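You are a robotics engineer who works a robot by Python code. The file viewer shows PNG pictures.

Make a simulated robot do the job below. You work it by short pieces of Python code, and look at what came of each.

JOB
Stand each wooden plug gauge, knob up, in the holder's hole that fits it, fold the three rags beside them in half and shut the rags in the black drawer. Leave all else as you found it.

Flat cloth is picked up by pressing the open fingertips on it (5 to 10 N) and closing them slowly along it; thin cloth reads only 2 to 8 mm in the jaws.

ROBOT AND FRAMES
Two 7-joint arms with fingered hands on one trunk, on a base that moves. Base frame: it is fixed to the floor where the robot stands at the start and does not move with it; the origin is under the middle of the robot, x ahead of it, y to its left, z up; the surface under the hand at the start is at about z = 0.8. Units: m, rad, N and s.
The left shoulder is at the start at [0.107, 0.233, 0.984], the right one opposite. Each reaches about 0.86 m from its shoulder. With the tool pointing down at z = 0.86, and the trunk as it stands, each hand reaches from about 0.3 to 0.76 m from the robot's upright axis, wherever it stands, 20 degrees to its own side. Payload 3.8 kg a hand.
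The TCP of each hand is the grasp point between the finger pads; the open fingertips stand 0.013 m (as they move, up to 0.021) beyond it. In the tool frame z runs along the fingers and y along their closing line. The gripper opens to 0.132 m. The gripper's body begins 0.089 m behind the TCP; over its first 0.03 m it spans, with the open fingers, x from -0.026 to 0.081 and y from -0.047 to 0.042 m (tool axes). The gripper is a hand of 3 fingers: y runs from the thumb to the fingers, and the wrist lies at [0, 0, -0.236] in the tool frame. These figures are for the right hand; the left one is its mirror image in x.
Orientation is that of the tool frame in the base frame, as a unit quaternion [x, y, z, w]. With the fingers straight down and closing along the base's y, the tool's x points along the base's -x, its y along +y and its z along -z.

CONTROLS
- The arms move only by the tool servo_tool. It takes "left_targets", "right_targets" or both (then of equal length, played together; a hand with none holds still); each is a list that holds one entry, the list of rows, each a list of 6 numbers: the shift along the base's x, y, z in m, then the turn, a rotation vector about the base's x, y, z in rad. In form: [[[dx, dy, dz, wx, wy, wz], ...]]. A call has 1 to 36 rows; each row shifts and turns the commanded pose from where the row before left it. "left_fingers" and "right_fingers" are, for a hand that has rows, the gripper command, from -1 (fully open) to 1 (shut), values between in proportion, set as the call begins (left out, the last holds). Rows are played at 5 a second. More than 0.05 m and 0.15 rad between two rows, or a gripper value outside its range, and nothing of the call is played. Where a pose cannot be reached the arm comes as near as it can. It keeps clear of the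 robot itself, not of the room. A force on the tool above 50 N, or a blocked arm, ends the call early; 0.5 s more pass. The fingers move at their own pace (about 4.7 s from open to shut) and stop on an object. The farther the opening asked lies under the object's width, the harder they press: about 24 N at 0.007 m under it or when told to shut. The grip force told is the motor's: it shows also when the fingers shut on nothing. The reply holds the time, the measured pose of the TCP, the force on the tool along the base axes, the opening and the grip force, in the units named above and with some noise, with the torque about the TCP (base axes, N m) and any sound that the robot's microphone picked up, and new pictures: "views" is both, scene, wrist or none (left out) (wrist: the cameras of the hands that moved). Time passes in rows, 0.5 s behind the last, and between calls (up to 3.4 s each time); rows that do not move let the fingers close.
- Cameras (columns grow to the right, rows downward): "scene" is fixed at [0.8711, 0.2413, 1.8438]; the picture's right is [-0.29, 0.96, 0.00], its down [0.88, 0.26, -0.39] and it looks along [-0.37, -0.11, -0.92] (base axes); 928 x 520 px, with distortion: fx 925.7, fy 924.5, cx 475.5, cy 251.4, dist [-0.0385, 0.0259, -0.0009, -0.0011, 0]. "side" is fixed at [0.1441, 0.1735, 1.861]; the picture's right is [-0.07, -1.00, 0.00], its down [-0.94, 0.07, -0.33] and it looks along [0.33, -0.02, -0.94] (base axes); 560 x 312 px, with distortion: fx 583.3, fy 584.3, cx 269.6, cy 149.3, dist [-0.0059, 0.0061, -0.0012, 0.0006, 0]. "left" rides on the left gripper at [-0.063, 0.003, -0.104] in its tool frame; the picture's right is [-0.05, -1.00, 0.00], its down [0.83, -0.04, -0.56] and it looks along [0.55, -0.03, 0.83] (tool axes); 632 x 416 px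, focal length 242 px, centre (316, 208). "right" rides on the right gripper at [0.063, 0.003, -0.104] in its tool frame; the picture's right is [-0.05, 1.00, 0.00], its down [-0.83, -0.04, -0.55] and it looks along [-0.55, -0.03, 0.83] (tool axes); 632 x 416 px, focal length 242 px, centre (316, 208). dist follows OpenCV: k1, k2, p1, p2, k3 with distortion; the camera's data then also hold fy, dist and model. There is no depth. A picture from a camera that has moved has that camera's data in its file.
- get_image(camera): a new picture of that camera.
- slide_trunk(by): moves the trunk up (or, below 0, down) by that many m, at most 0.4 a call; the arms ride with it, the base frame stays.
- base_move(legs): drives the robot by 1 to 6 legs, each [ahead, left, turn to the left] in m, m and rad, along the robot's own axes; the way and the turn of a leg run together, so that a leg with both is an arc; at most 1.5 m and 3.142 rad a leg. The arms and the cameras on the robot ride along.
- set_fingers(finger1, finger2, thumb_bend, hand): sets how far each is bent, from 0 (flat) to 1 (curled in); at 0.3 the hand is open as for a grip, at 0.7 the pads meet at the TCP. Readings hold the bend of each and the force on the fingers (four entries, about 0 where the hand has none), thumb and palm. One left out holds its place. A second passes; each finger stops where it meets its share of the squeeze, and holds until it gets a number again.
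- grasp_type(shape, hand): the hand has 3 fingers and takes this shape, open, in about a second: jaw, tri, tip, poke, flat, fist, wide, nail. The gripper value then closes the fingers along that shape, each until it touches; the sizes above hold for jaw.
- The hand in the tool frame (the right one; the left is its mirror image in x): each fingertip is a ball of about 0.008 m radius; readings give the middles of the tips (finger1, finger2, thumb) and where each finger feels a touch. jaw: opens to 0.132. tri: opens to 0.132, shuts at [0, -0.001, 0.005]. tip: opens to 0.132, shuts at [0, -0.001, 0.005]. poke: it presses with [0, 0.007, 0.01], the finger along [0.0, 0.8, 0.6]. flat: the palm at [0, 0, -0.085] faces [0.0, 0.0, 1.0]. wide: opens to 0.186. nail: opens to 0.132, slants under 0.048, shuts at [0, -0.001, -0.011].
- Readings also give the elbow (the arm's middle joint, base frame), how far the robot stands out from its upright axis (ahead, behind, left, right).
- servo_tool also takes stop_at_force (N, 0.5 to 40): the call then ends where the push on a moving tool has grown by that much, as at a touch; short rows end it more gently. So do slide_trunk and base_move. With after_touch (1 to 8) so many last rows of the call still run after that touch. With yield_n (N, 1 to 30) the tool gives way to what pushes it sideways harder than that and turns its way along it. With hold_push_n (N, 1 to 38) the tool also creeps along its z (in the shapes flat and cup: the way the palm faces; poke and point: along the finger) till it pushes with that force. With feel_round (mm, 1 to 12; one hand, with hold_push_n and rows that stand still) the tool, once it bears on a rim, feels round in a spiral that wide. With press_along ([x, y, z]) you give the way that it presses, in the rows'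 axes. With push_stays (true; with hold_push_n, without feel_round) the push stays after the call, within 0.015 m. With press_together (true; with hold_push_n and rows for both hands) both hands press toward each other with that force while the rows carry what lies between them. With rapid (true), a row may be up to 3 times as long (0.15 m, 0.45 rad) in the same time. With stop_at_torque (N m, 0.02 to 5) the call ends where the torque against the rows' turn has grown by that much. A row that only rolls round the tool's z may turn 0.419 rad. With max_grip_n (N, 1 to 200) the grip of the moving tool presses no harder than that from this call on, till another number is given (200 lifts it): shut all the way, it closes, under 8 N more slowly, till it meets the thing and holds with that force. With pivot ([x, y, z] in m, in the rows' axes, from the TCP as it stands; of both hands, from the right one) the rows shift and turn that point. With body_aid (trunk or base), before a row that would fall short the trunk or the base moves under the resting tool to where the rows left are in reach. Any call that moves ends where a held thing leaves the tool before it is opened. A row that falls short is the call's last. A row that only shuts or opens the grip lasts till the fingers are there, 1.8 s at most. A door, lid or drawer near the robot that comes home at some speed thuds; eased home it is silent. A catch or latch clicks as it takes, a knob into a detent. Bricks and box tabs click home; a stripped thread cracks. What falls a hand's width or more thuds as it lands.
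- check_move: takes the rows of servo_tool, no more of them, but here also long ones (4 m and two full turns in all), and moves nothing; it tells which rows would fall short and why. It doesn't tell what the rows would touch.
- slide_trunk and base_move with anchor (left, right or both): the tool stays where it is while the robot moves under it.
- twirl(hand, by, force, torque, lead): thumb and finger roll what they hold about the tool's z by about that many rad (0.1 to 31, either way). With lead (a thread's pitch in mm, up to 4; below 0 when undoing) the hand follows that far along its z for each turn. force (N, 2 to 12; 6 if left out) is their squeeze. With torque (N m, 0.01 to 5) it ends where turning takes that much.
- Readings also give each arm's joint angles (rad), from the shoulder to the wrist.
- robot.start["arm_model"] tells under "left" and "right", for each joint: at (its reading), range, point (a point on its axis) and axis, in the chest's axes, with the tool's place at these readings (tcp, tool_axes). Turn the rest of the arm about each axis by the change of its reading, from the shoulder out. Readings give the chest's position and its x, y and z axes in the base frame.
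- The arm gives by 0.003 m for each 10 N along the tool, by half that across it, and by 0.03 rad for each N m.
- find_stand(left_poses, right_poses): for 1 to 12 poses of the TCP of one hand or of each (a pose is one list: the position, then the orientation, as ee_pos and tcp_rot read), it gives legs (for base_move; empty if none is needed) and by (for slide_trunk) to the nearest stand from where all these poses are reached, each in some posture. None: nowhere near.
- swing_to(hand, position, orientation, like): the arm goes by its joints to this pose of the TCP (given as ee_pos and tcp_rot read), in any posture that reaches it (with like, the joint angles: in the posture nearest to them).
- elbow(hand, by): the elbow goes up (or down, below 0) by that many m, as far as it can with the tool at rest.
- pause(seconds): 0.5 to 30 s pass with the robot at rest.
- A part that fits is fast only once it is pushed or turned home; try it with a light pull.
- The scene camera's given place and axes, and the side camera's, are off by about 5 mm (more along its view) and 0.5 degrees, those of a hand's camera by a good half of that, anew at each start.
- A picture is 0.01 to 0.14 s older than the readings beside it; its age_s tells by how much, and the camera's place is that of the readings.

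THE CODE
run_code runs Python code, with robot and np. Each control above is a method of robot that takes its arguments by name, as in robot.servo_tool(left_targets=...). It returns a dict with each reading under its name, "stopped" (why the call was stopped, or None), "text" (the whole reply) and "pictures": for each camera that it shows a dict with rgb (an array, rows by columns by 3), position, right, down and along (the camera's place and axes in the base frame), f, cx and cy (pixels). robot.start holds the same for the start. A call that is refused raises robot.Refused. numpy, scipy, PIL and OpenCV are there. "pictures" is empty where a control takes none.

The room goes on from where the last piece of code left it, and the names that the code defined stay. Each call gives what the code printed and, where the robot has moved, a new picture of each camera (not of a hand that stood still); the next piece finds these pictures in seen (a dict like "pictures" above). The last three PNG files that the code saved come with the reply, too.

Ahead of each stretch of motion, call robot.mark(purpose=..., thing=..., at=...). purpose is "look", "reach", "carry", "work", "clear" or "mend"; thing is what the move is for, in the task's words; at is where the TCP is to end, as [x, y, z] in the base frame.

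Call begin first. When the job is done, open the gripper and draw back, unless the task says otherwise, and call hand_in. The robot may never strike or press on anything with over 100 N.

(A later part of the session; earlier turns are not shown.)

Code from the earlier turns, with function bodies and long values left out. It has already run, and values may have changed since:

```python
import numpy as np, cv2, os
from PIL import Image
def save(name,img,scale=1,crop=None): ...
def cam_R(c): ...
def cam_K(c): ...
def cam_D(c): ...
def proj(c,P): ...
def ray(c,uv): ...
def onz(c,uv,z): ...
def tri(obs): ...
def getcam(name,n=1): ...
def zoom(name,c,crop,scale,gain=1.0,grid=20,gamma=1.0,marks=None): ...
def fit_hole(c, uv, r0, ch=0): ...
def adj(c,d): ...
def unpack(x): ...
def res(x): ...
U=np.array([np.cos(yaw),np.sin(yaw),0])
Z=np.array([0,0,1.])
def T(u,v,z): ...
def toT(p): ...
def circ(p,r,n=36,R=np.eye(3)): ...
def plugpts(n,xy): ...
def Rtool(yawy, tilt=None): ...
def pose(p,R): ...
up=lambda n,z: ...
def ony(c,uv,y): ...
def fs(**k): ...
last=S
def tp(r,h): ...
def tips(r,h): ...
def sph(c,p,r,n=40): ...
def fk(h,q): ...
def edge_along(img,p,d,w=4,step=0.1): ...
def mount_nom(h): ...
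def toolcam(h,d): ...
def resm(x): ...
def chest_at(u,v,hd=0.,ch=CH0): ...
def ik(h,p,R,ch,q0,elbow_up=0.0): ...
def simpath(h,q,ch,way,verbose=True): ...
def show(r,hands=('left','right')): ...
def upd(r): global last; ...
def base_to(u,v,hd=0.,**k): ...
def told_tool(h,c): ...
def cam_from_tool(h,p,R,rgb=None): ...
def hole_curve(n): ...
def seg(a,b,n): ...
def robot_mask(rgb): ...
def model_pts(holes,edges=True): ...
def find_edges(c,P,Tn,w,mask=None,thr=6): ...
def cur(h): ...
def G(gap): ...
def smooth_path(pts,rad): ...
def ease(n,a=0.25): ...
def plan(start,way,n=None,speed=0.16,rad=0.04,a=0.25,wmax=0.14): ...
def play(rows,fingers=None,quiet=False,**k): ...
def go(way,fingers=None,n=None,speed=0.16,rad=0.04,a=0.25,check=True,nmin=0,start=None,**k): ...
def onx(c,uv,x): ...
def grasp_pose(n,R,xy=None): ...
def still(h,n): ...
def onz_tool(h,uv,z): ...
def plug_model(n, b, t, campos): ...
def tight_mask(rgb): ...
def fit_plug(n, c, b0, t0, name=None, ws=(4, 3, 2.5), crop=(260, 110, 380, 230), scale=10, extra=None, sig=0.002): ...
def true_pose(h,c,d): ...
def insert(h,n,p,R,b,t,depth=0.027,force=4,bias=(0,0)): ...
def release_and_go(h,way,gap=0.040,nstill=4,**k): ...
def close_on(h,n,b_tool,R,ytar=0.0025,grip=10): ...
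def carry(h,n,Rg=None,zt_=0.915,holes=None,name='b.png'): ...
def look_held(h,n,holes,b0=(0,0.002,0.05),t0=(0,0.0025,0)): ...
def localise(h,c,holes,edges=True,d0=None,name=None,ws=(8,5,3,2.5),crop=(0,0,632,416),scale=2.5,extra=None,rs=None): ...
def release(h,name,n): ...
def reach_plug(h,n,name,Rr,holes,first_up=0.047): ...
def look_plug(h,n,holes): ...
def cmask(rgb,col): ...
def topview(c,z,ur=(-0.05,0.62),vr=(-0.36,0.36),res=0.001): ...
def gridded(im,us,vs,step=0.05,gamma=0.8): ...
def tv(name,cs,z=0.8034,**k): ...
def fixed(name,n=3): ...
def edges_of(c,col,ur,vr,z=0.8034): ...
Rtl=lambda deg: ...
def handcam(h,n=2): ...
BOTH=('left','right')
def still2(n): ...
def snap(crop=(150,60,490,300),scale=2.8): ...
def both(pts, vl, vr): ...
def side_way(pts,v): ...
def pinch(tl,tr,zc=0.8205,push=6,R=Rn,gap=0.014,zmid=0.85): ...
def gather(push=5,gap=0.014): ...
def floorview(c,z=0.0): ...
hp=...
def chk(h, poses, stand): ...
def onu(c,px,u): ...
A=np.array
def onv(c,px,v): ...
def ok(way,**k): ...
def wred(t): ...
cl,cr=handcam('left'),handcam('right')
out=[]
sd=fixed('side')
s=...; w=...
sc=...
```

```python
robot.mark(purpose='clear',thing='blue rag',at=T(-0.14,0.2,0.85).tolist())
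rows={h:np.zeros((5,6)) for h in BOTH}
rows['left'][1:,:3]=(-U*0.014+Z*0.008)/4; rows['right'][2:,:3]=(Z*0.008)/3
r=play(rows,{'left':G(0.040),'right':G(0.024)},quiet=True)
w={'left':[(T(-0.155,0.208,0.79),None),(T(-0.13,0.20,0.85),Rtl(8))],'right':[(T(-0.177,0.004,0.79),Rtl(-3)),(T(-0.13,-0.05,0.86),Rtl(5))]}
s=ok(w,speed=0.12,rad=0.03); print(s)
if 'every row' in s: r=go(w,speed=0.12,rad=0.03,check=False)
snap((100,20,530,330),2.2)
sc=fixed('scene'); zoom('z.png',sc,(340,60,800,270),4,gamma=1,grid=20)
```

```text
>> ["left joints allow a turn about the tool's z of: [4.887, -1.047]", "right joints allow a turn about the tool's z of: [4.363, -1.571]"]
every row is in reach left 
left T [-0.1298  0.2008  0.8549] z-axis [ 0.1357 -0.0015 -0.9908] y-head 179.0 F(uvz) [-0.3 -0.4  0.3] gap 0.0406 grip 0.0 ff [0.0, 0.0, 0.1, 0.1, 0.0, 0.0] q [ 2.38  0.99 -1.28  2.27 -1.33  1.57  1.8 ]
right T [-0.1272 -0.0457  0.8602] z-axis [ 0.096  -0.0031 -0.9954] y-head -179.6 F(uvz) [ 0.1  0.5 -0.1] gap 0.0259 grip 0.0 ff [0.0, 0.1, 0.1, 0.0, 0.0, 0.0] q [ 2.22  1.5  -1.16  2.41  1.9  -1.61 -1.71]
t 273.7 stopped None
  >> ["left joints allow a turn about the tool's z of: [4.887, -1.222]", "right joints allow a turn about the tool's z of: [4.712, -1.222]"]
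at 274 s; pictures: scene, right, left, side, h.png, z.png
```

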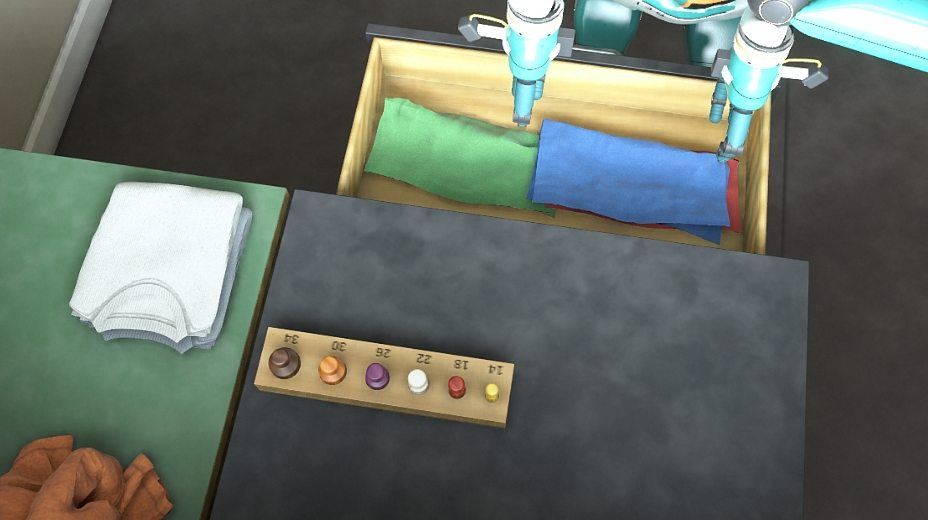

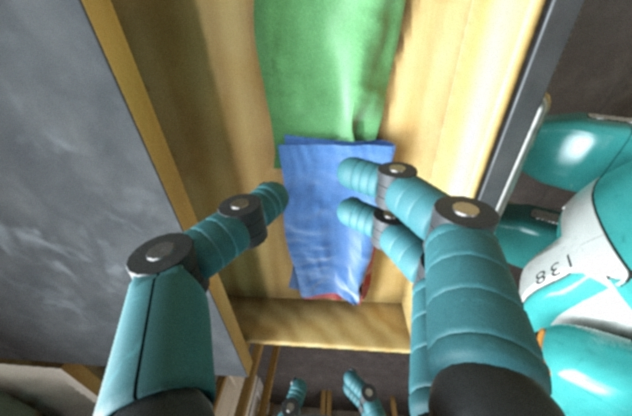

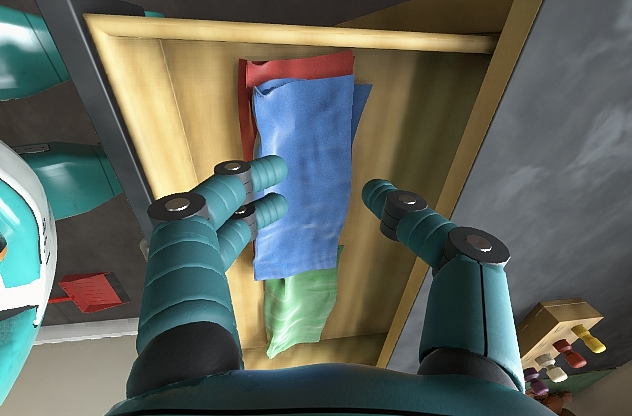

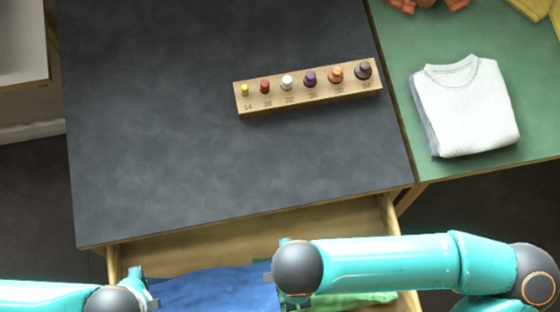

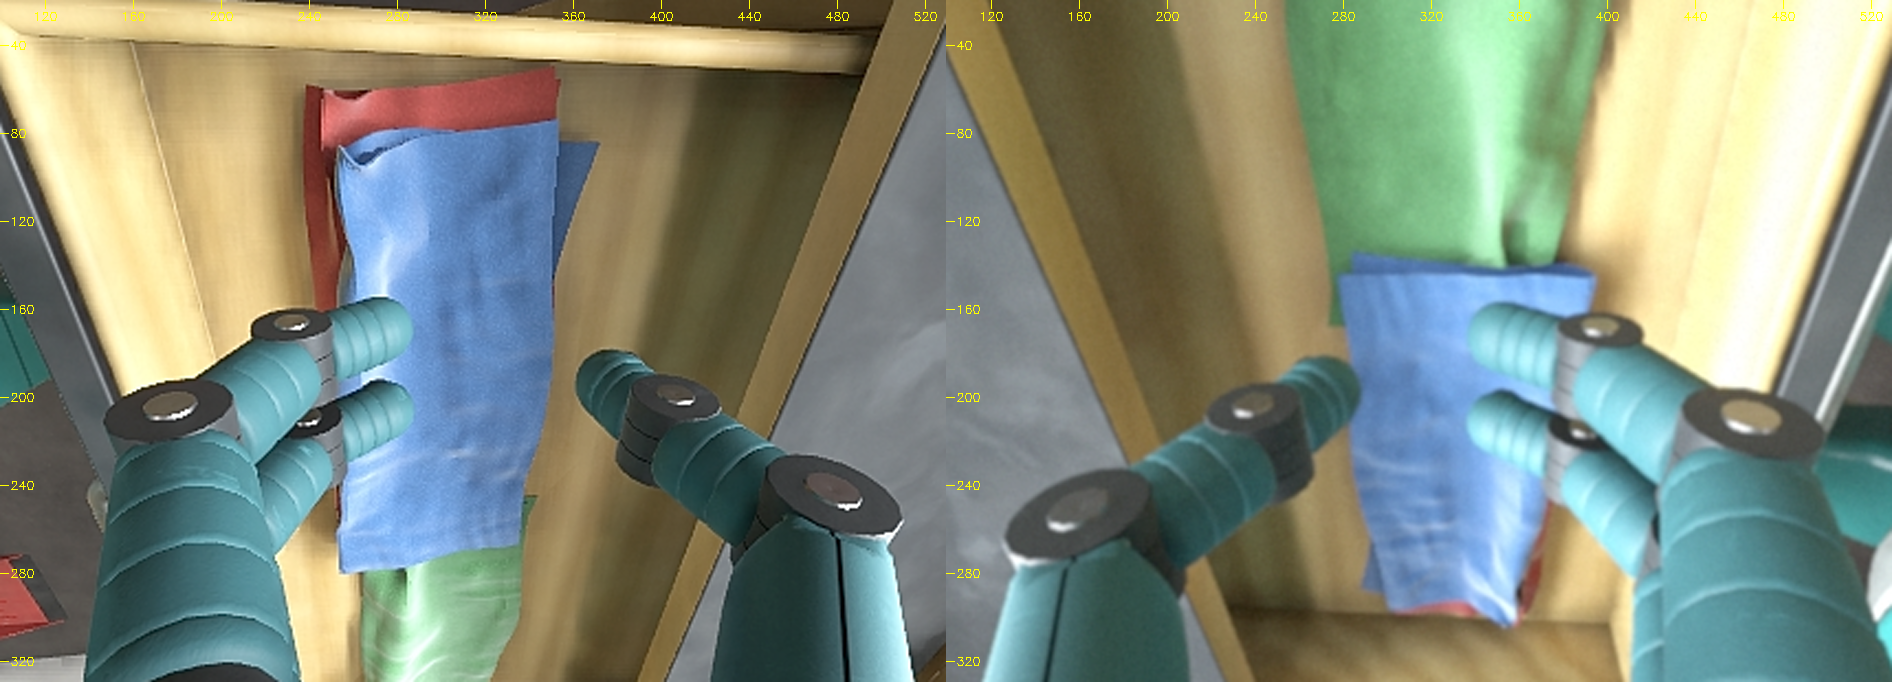

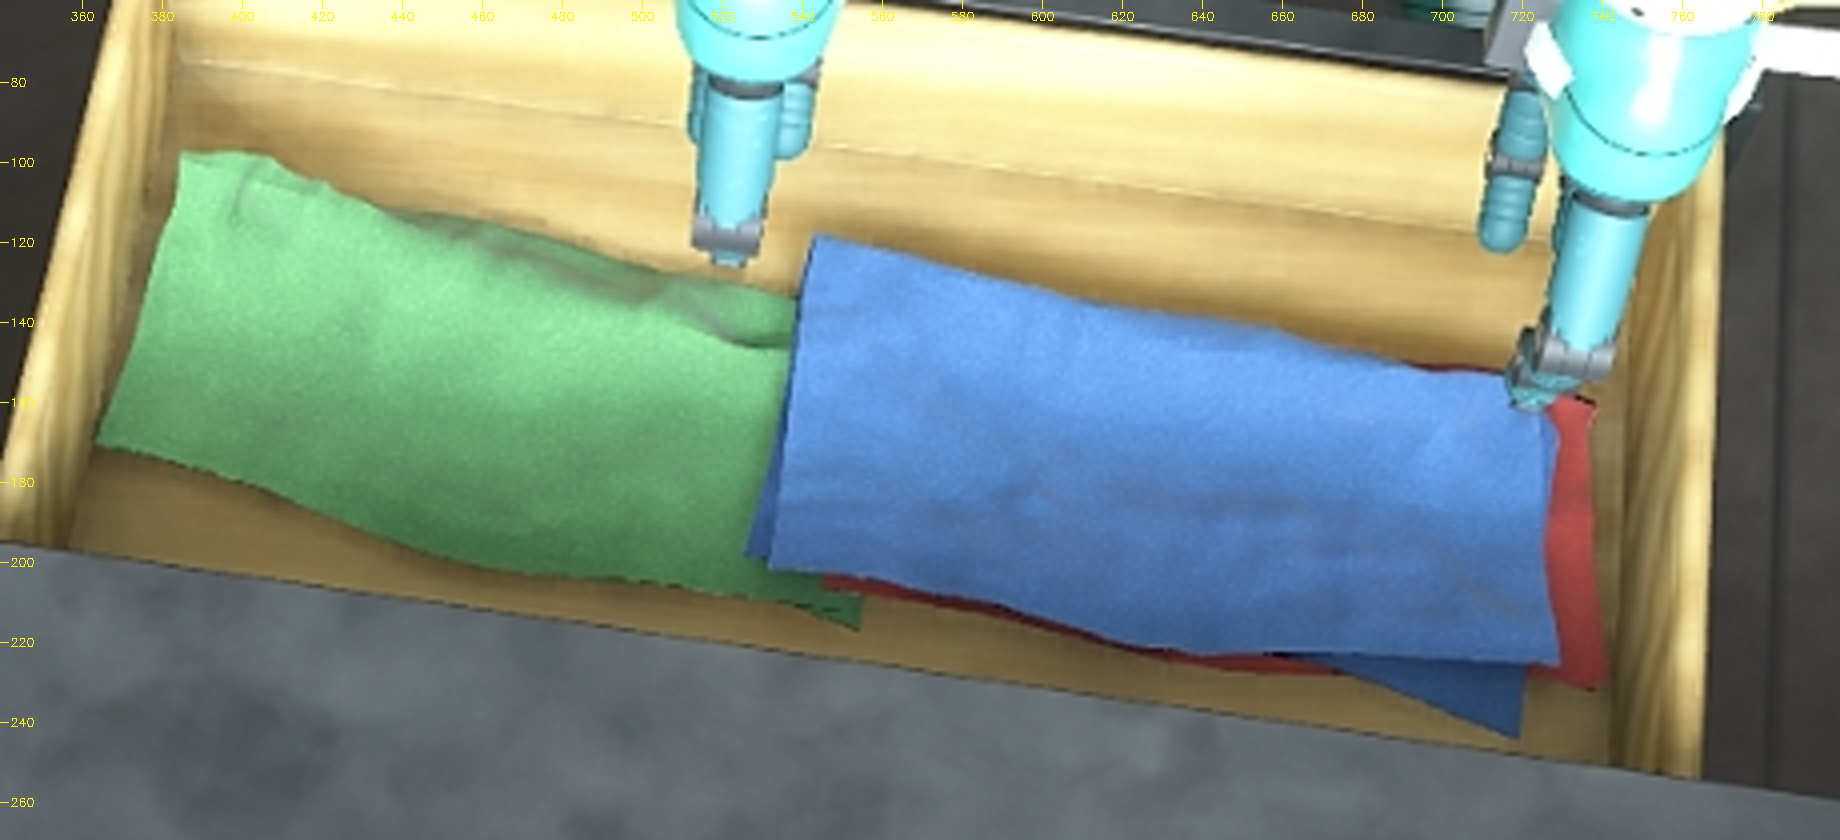

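```python
cl,cr=handcam('left'),handcam('right')
for nm,a,b in(('blue L crest',(262,94),(356,304)),('blue R crease',(254,279),(394,144))):
    p,e=tri([(cl,A(a,float)),(cr,A(b,float))]); print(nm,toT(p),e)
print('blue L corners',toT(onz(cl,(353,74),0.703)),toT(onz(cl,(371.5,84),0.696)))
x,y,hd=last['robot x, y, heading']; b0=toT([x,y,0])[:2]
for stand,t in(((-0.76,0.148),52),((-0.78,0.148),55),((-0.80,0.148),55),((-0.78,0.148),50)):
    poses=[((-0.36,0.13,0.79),Rtl(t-15)),((-0.325,0.12,0.735),Rtl(t))]+[((u,0.12,0.73),Rtl(t)) for u in(-0.29,-0.2,-0.1,-0.02)]
    print(stand,t,chk('left',poses,stand)[:230].replace('\n',' '))
```

```text
blue L crest [-0.1681  0.2288  0.7225] [array([-3.1,  0.1]), array([-1.7, -0.1])]
blue R crease [-0.199  -0.0261  0.71  ] [array([-0.1,  0. ]), array([-0.2, -0. ])]
blue L corners [-0.0796  0.245   0.703 ] [-0.0573  0.2361  0.696 ]
(-0.76, 0.148) 52 every row is in reach left 
(-0.78, 0.148) 55 every row is in reach left 
(-0.8, 0.148) 55 every row is in reach left 
(-0.78, 0.148) 50 every row is in reach left
at 274 s; pictures: scene, side
```

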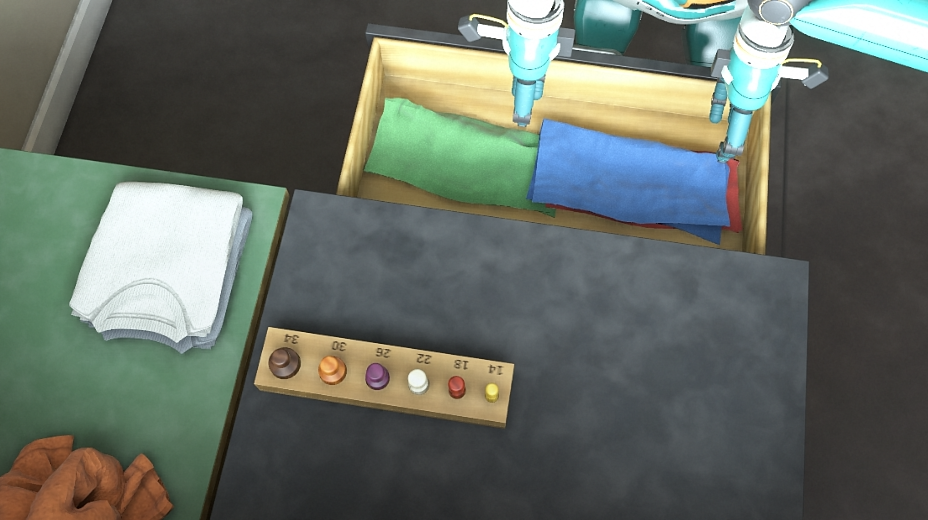

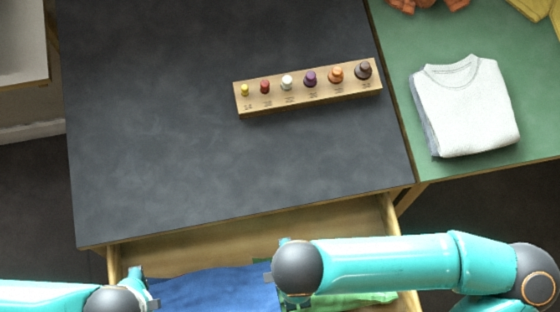

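```python
robot.mark(purpose='reach',thing='black drawer',at=T(-0.30,0.12,0.73).tolist())
r=base_to(-0.775,0.148); print(r['stopped'],[toT(cur(h)[0]) for h in BOTH])
if not r['stopped']:
    w={'left':[(T(-0.35,0.14,0.78),Rtl(30)),(T(-0.33,0.12,0.735),None),(T(-0.304,0.12,0.73),Rtl(55))]}
    s=ok(w,speed=0.13,rad=0.03); print(s)
    if 'every row' in s:
        r=go(w,fingers={'left':1.0},speed=0.13,rad=0.03,check=False,max_grip_n=200)
        print(r['left_fingertips'],toT(cur('left')[0]))
```

```text
base [-0.7718  0.1461] -0.12343600183854578
None [array([-0.3945,  0.1998,  0.8502]), array([-0.394 , -0.0505,  0.8599])]
every row is in reach left 
left T [-0.3041  0.1207  0.7355] z-axis [ 0.8198 -0.0041 -0.5726] y-head 179.3 F(uvz) [-0.4  0.7  0.9] gap 0.0 grip 3.4 ff [0.0, 0.2, 0.1, 0.1, 0.0, 0.1] q [ 2.35  0.42 -1.89  2.22 -2.42  1.74  2.44]
t 278.2 stopped None
  >> ["left joints allow a turn about the tool's z of: [5.934, -0.873]"]
[[-0.0114, 0.0025, 0.0035], [0.0123, 0.0025, 0.0045], [0.0005, -0.0026, 0.0024]] [-0.3044  0.1199  0.7301]
at 278 s; pictures: scene, right, left, side
```

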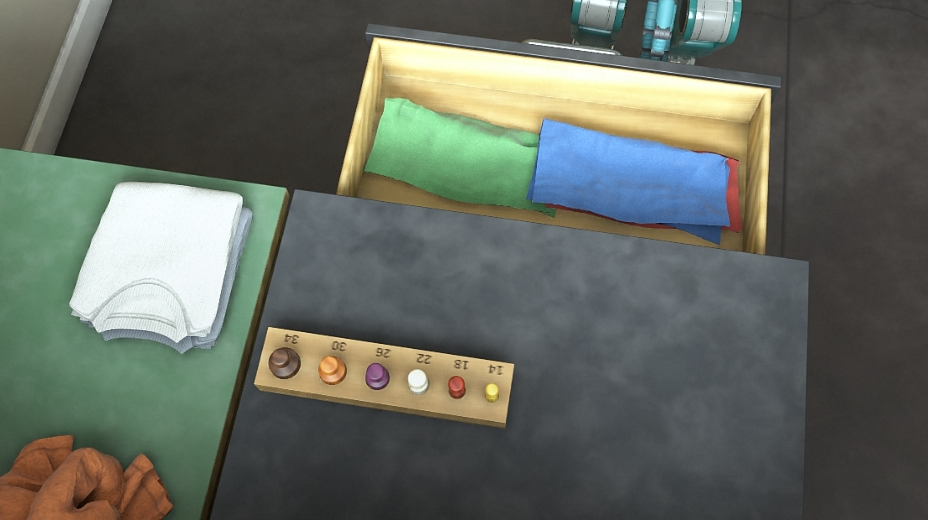

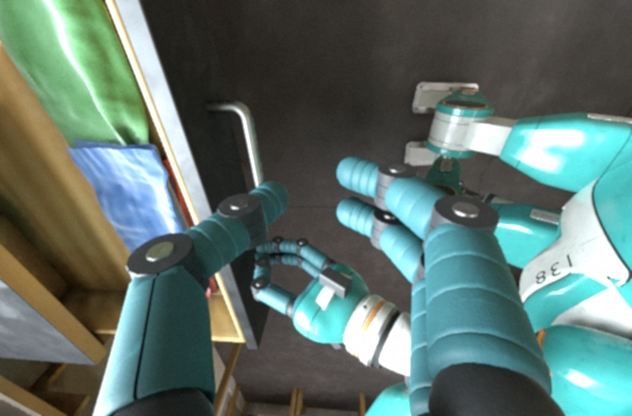

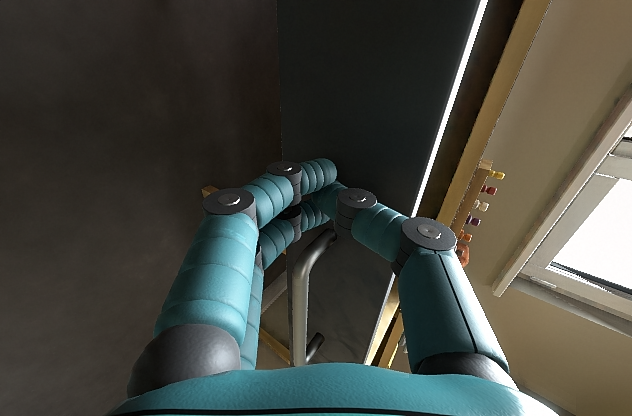

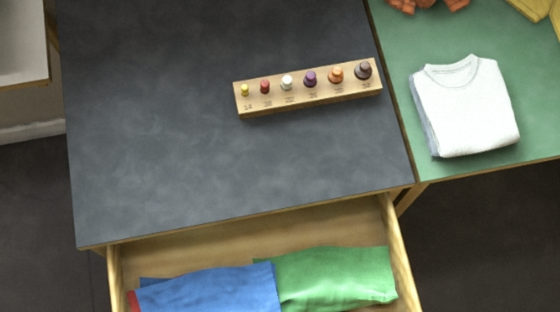

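```python
robot.mark(purpose='work',thing='black drawer',at=T(-0.023,0.12,0.73).tolist())
n=17; f=np.diff(ease(n,0.25)); rows=np.zeros((n,6)); rows[:,:3]=np.outer(f,U*0.258)
rows2=np.zeros((11,6)); rows2[:,:3]=U*0.0035
t=robot.check_move(left_targets=[np.vstack([rows,rows2]).tolist()])['text']; print(t[:200])
if 'every row is in reach' in t:
    r=play({'left':rows})
    print(r.get('left_touch'),toT(cur('left')[0]))
    if not r['stopped'] and abs(np.dot(r['left_ft_force'],U))<20:
        r=play({'left':rows2},stop_at_force=10)
        print(r['left_fingertips'],r.get('left_touch'),toT(cur('left')[0]))
sd=fixed('side'); sc=fixed('scene'); out=[]
for c,crop,s in((sd,(190,190,330,275),6),(sc,(470,190,630,250),6)):
    zoom('tmp_.png',c,crop,s,gamma=0.6,grid=20,marks=proj(c,hp)); out.append(Image.open('tmp_.png').copy())
os.remove('tmp_.png'); W=Image.new('RGB',(1810,510)); W.paste(out[0],(0,0)); W.paste(out[1],(845,0)); W.save('hd.png')
```

```text
every row is in reach
left fingertips at the last pose, as now bent (base frame): [[0.373, 0.324, 0.73], [0.376, 0.3, 0.731], [0.375, 0.312, 0.735]]
left T [-0.0513  0.1188  0.7353] z-axis [ 0.8174 -0.0072 -0.5761] y-head 178.6 F(uvz) [-12.3   0.8   2.6] gap 0.0 grip 5.0 ff [6.2, 0.0, 0.0, 0.0, 12.3, 0.0] q [ 2.3   0.52 -1.94  1.43 -2.42  1.04  1.9 ]
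t 281.9 stopped None
  >> ["left joints allow a turn about the tool's z of: [5.236, -1.571]"]
[[-0.0112, 0.0025, 0.0092], None, [-0.0013, 0.0, 0.0066]] [-0.0515  0.1181  0.7301]
left T [-0.0161  0.1188  0.7353] z-axis [ 0.8162 -0.0091 -0.5777] y-head 178.6 F(uvz) [-20.2   1.3   3.9] gap 0.0 grip 4.9 ff [10.0, 8.3, 0.0, 0.0, 13.0, 0.0] q [ 2.26  0.48 -1.92  1.24 -2.38  0.95  1.78]
t 284.4 stopped None
  >> ["left joints allow a turn about the tool's z of: [5.061, -1.745]", 'heard: thud']
[[-0.0125, 0.007, 0.0041], [0.0117, 0.0058, 0.0046], [-0.0005, 0.0007, 0.0006]] [[-0.0124, 0.004, 0.0098], [0.0065, 0.004, 0.0102], [-0.0003, -0.0003, 0.0063]] [-0.0161  0.1179  0.7302]
at 284 s; pictures: scene, left, side, hd.png
```

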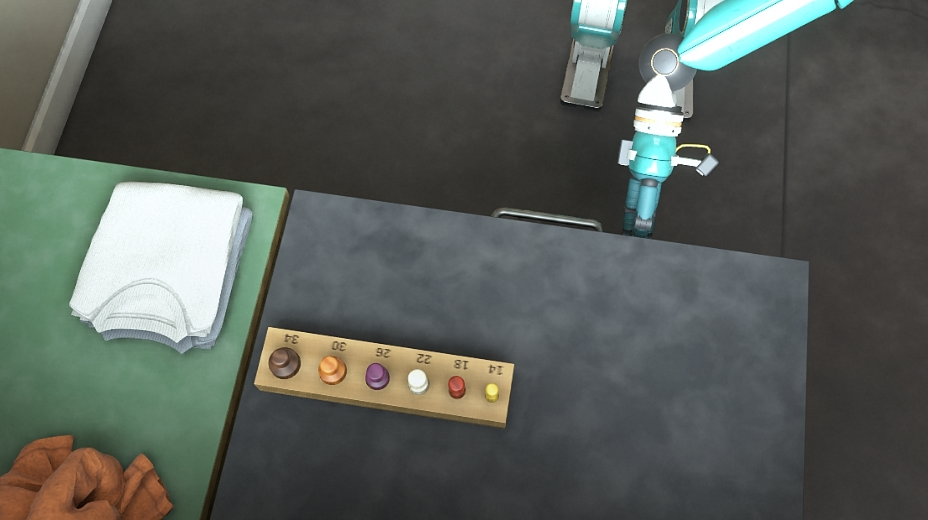

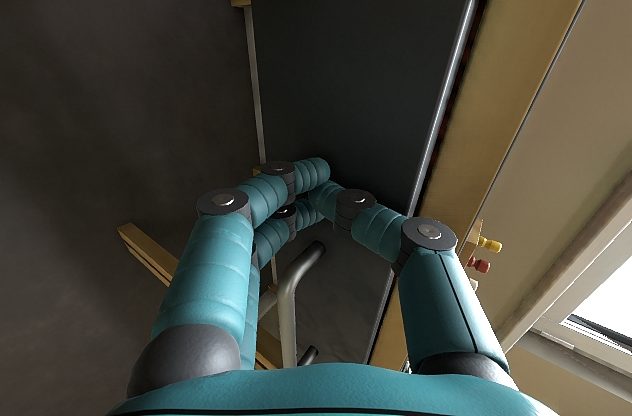

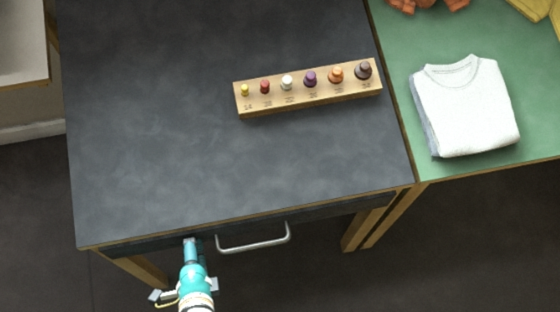

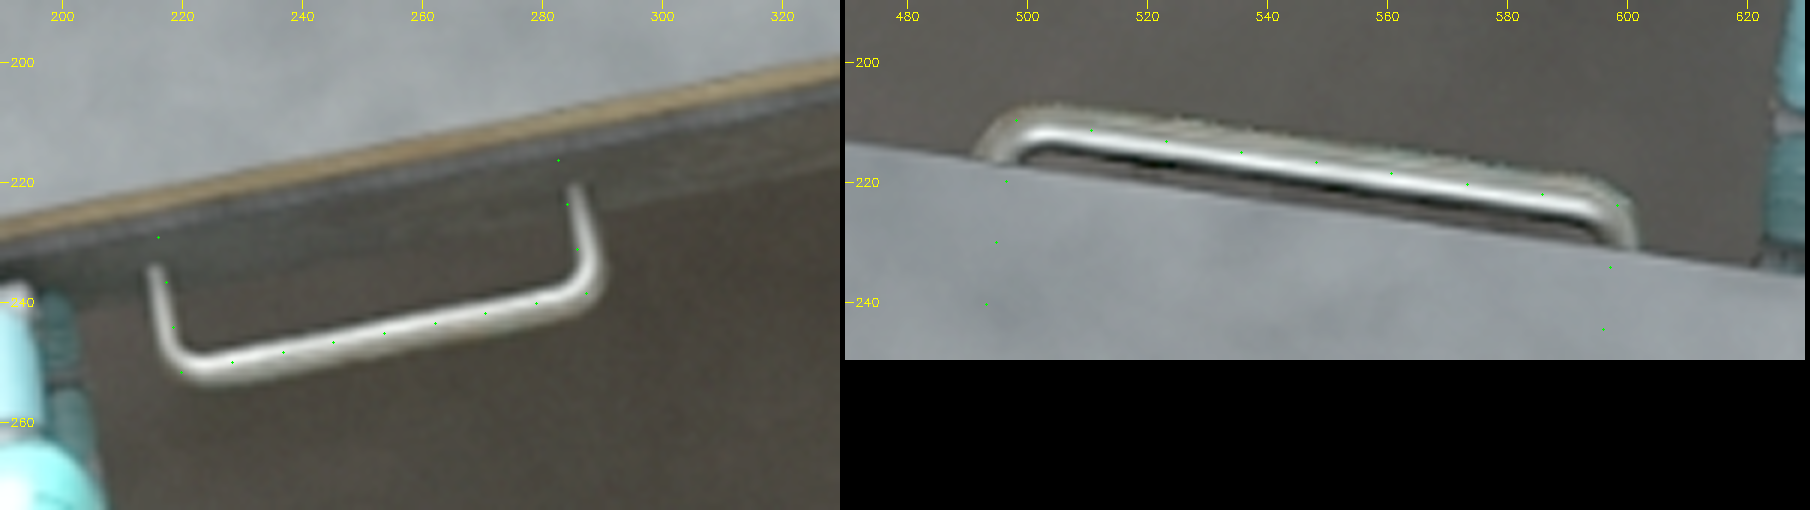

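```python
robot.mark(purpose='clear',thing='black drawer',at=T(-0.24,0.22,0.84).tolist())
w={'left':[(T(-0.09,0.125,0.745),Rtl(52)),(T(-0.24,0.22,0.84),Rtl(25))]}
rows=go(w,speed=0.13,rad=0.04,check='only'); rows['right']=np.zeros_like(rows['left'])
t=robot.check_move(**{h+'_targets':[rows[h].tolist()] for h in rows})['text']
if 'every row is in reach' in t:
    r=play(rows,{h:-1.0 for h in BOTH})
```

```text
check: every row is in reach
left fingertips at the last pose, as now bent (base frame): [[0.132, 0.396, 0.838], [0.136, 0.372, 0.838], [0.137, 0.384, 0.845]]
rows 13
left T [-0.2306  0.2237  0.845 ] z-axis [ 0.4307 -0.007  -0.9024] y-head 179.7 F(uvz) [-0.1 -0.4  0.6] gap 0.1318 grip 0.0 ff [0.1, 0.0, 0.0, 0.0, 0.0, 0.0] q [ 2.62  1.05 -1.8   2.04 -1.64  1.22  1.55]
right T [-0.391  -0.0461  0.8605] z-axis [ 0.0961 -0.003  -0.9954] y-head -179.5 F(uvz) [ 0.   0.2 -0.2] gap 0.1315 grip 0.1 ff [0.1, 0.1, 0.0, 0.1, 0.1, 0.0] q [ 2.22  1.5  -1.16  2.41  1.9  -1.61 -1.71]
t 287.5 stopped None
  >> ["left joints allow a turn about the tool's z of: [4.538, -1.396]", "right joints allow a turn about the tool's z of: [4.712, -1.222]"]
at 287 s; pictures: scene, right, left, side
```

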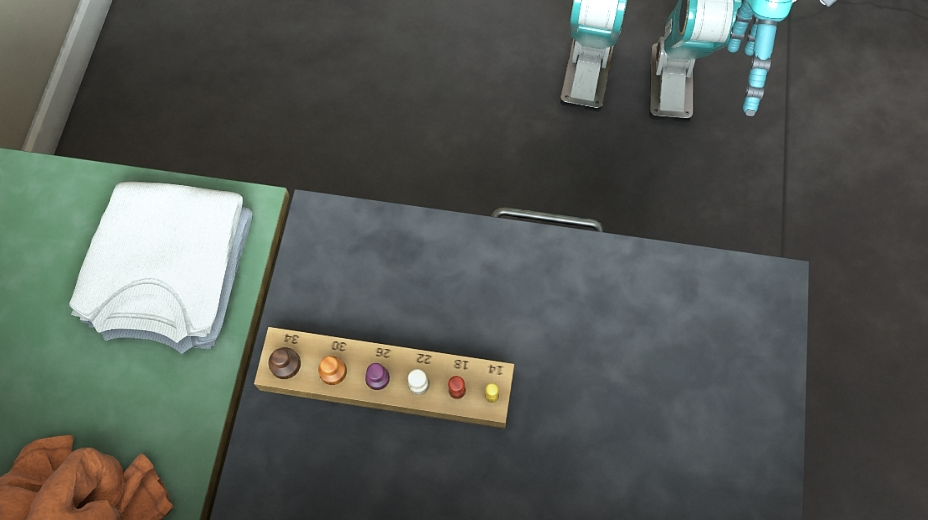

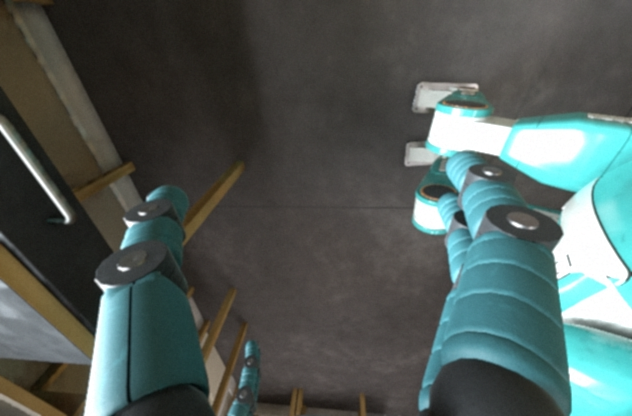

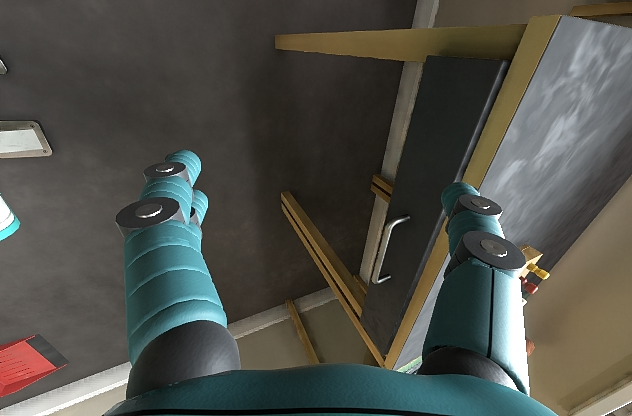

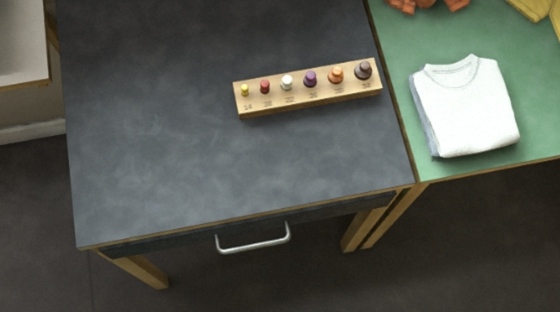

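```python
sc=fixed('scene'); a0=robot.start['pictures']['scene']['rgb']; out=[]
for a in(a0,sc['rgb']):
    zoom('tmp_.png',a,(0,140,830,520),1.15,gamma=0.85,grid=0); out.append(np.array(Image.open('tmp_.png')))
top=np.hstack(out); out=[]
for a in(a0,sc['rgb']):
    zoom('tmp_.png',a,(470,190,630,250),5.96,gamma=0.7,grid=20,marks=proj(sc,hp)); out.append(np.array(Image.open('tmp_.png')))
mid=np.hstack(out); zoom('tmp_.png',sc,(240,315,530,435),5,gamma=0.9,grid=0); bot=np.array(Image.open('tmp_.png')); os.remove('tmp_.png')
W=Image.new('RGB',(top.shape[1],top.shape[0]+mid.shape[0]+bot.shape[0])); y=0
for a in(top,mid,bot): W.paste(Image.fromarray(a),(0,y)); y+=a.shape[0]
W.save('final.png')
```

```text
at 287 s; pictures: final.png
```

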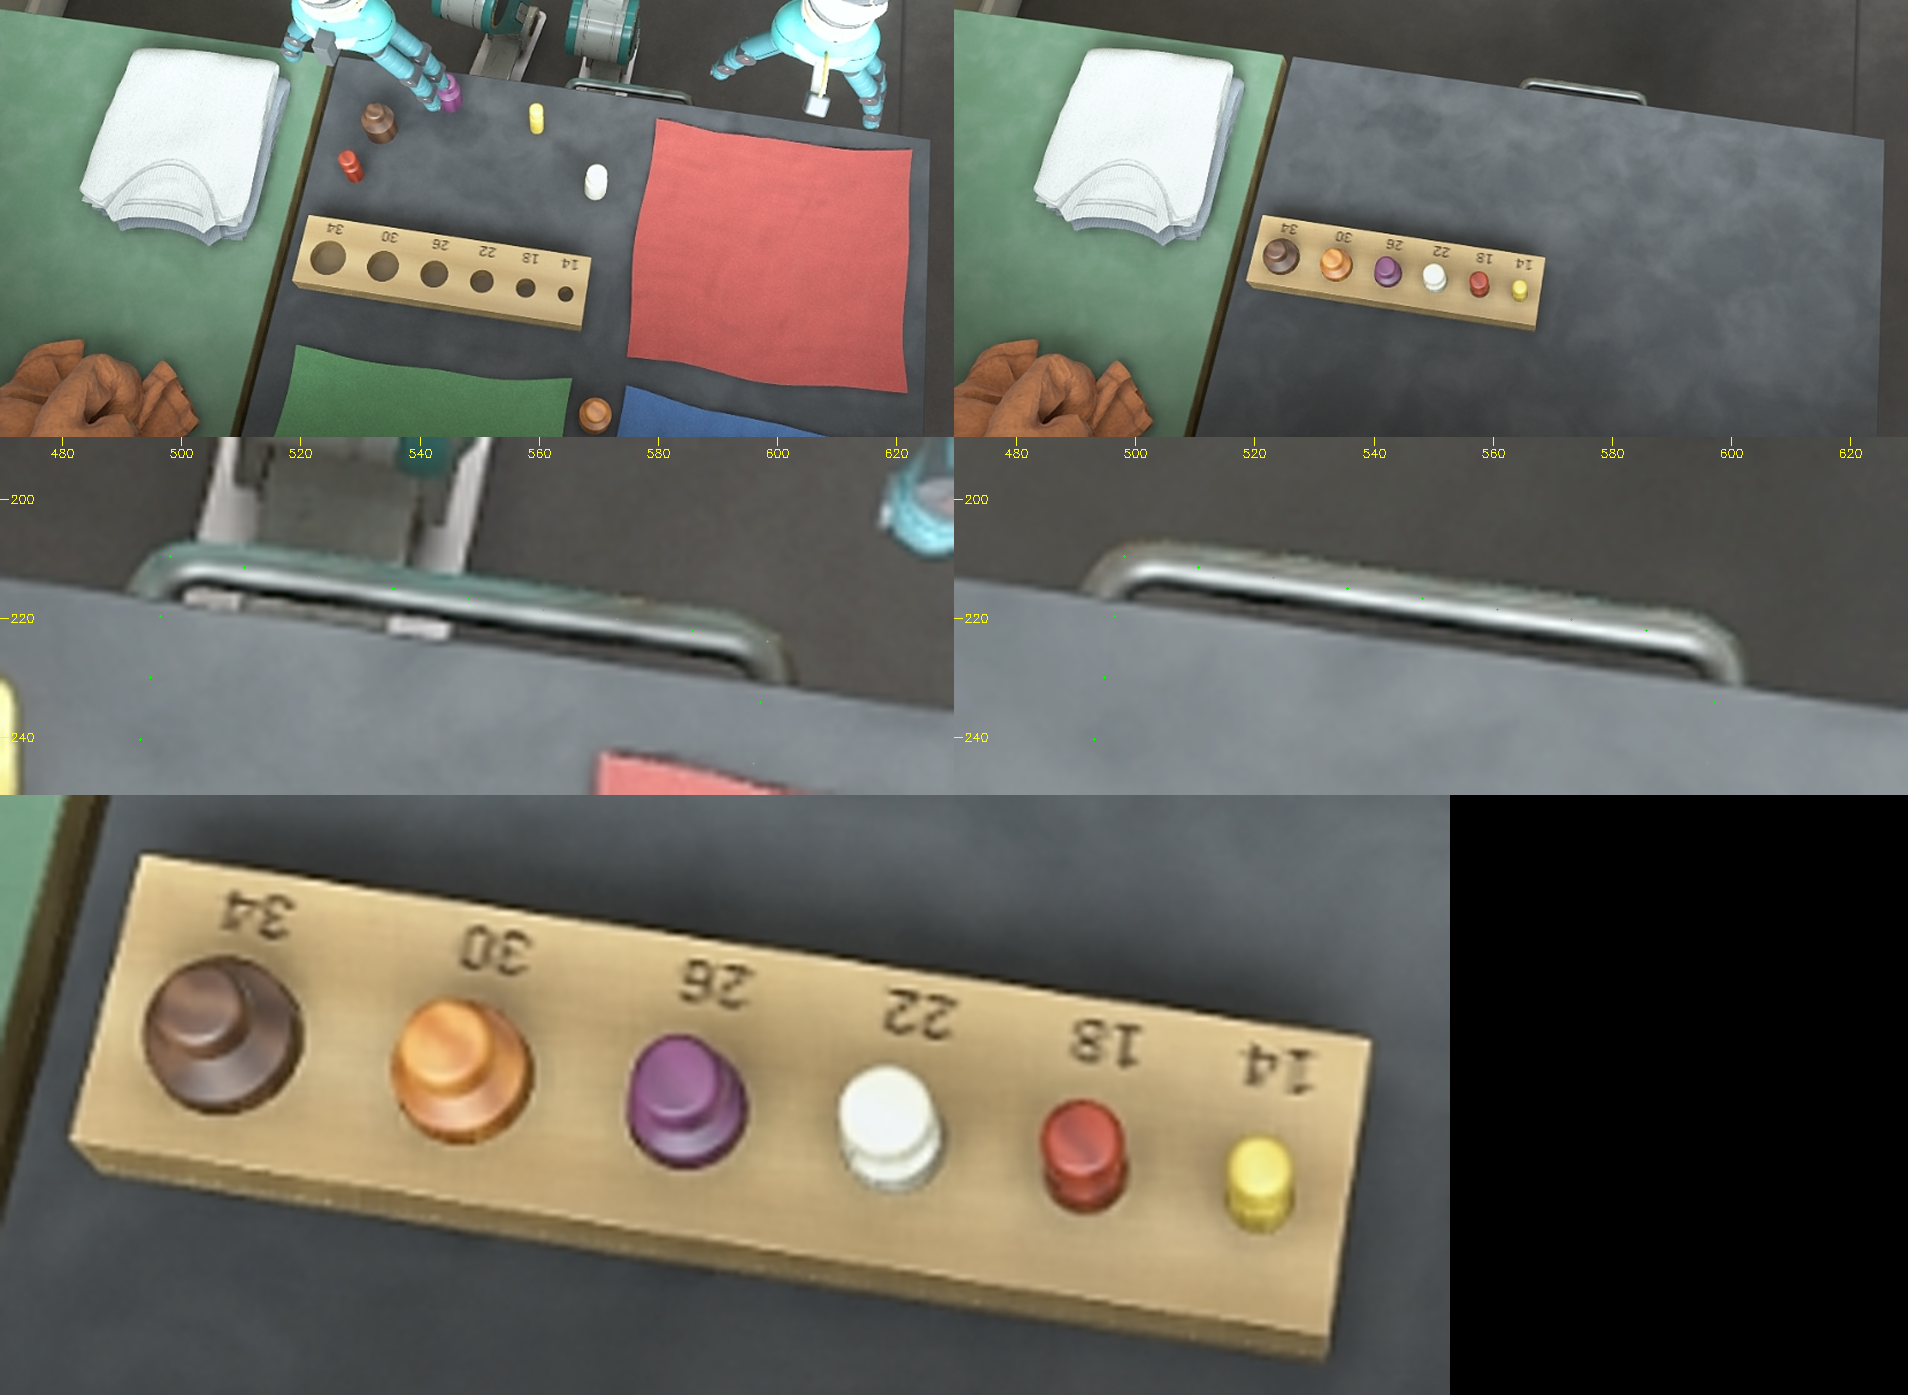

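Request:
hand_in()

```text
Handed in.
```

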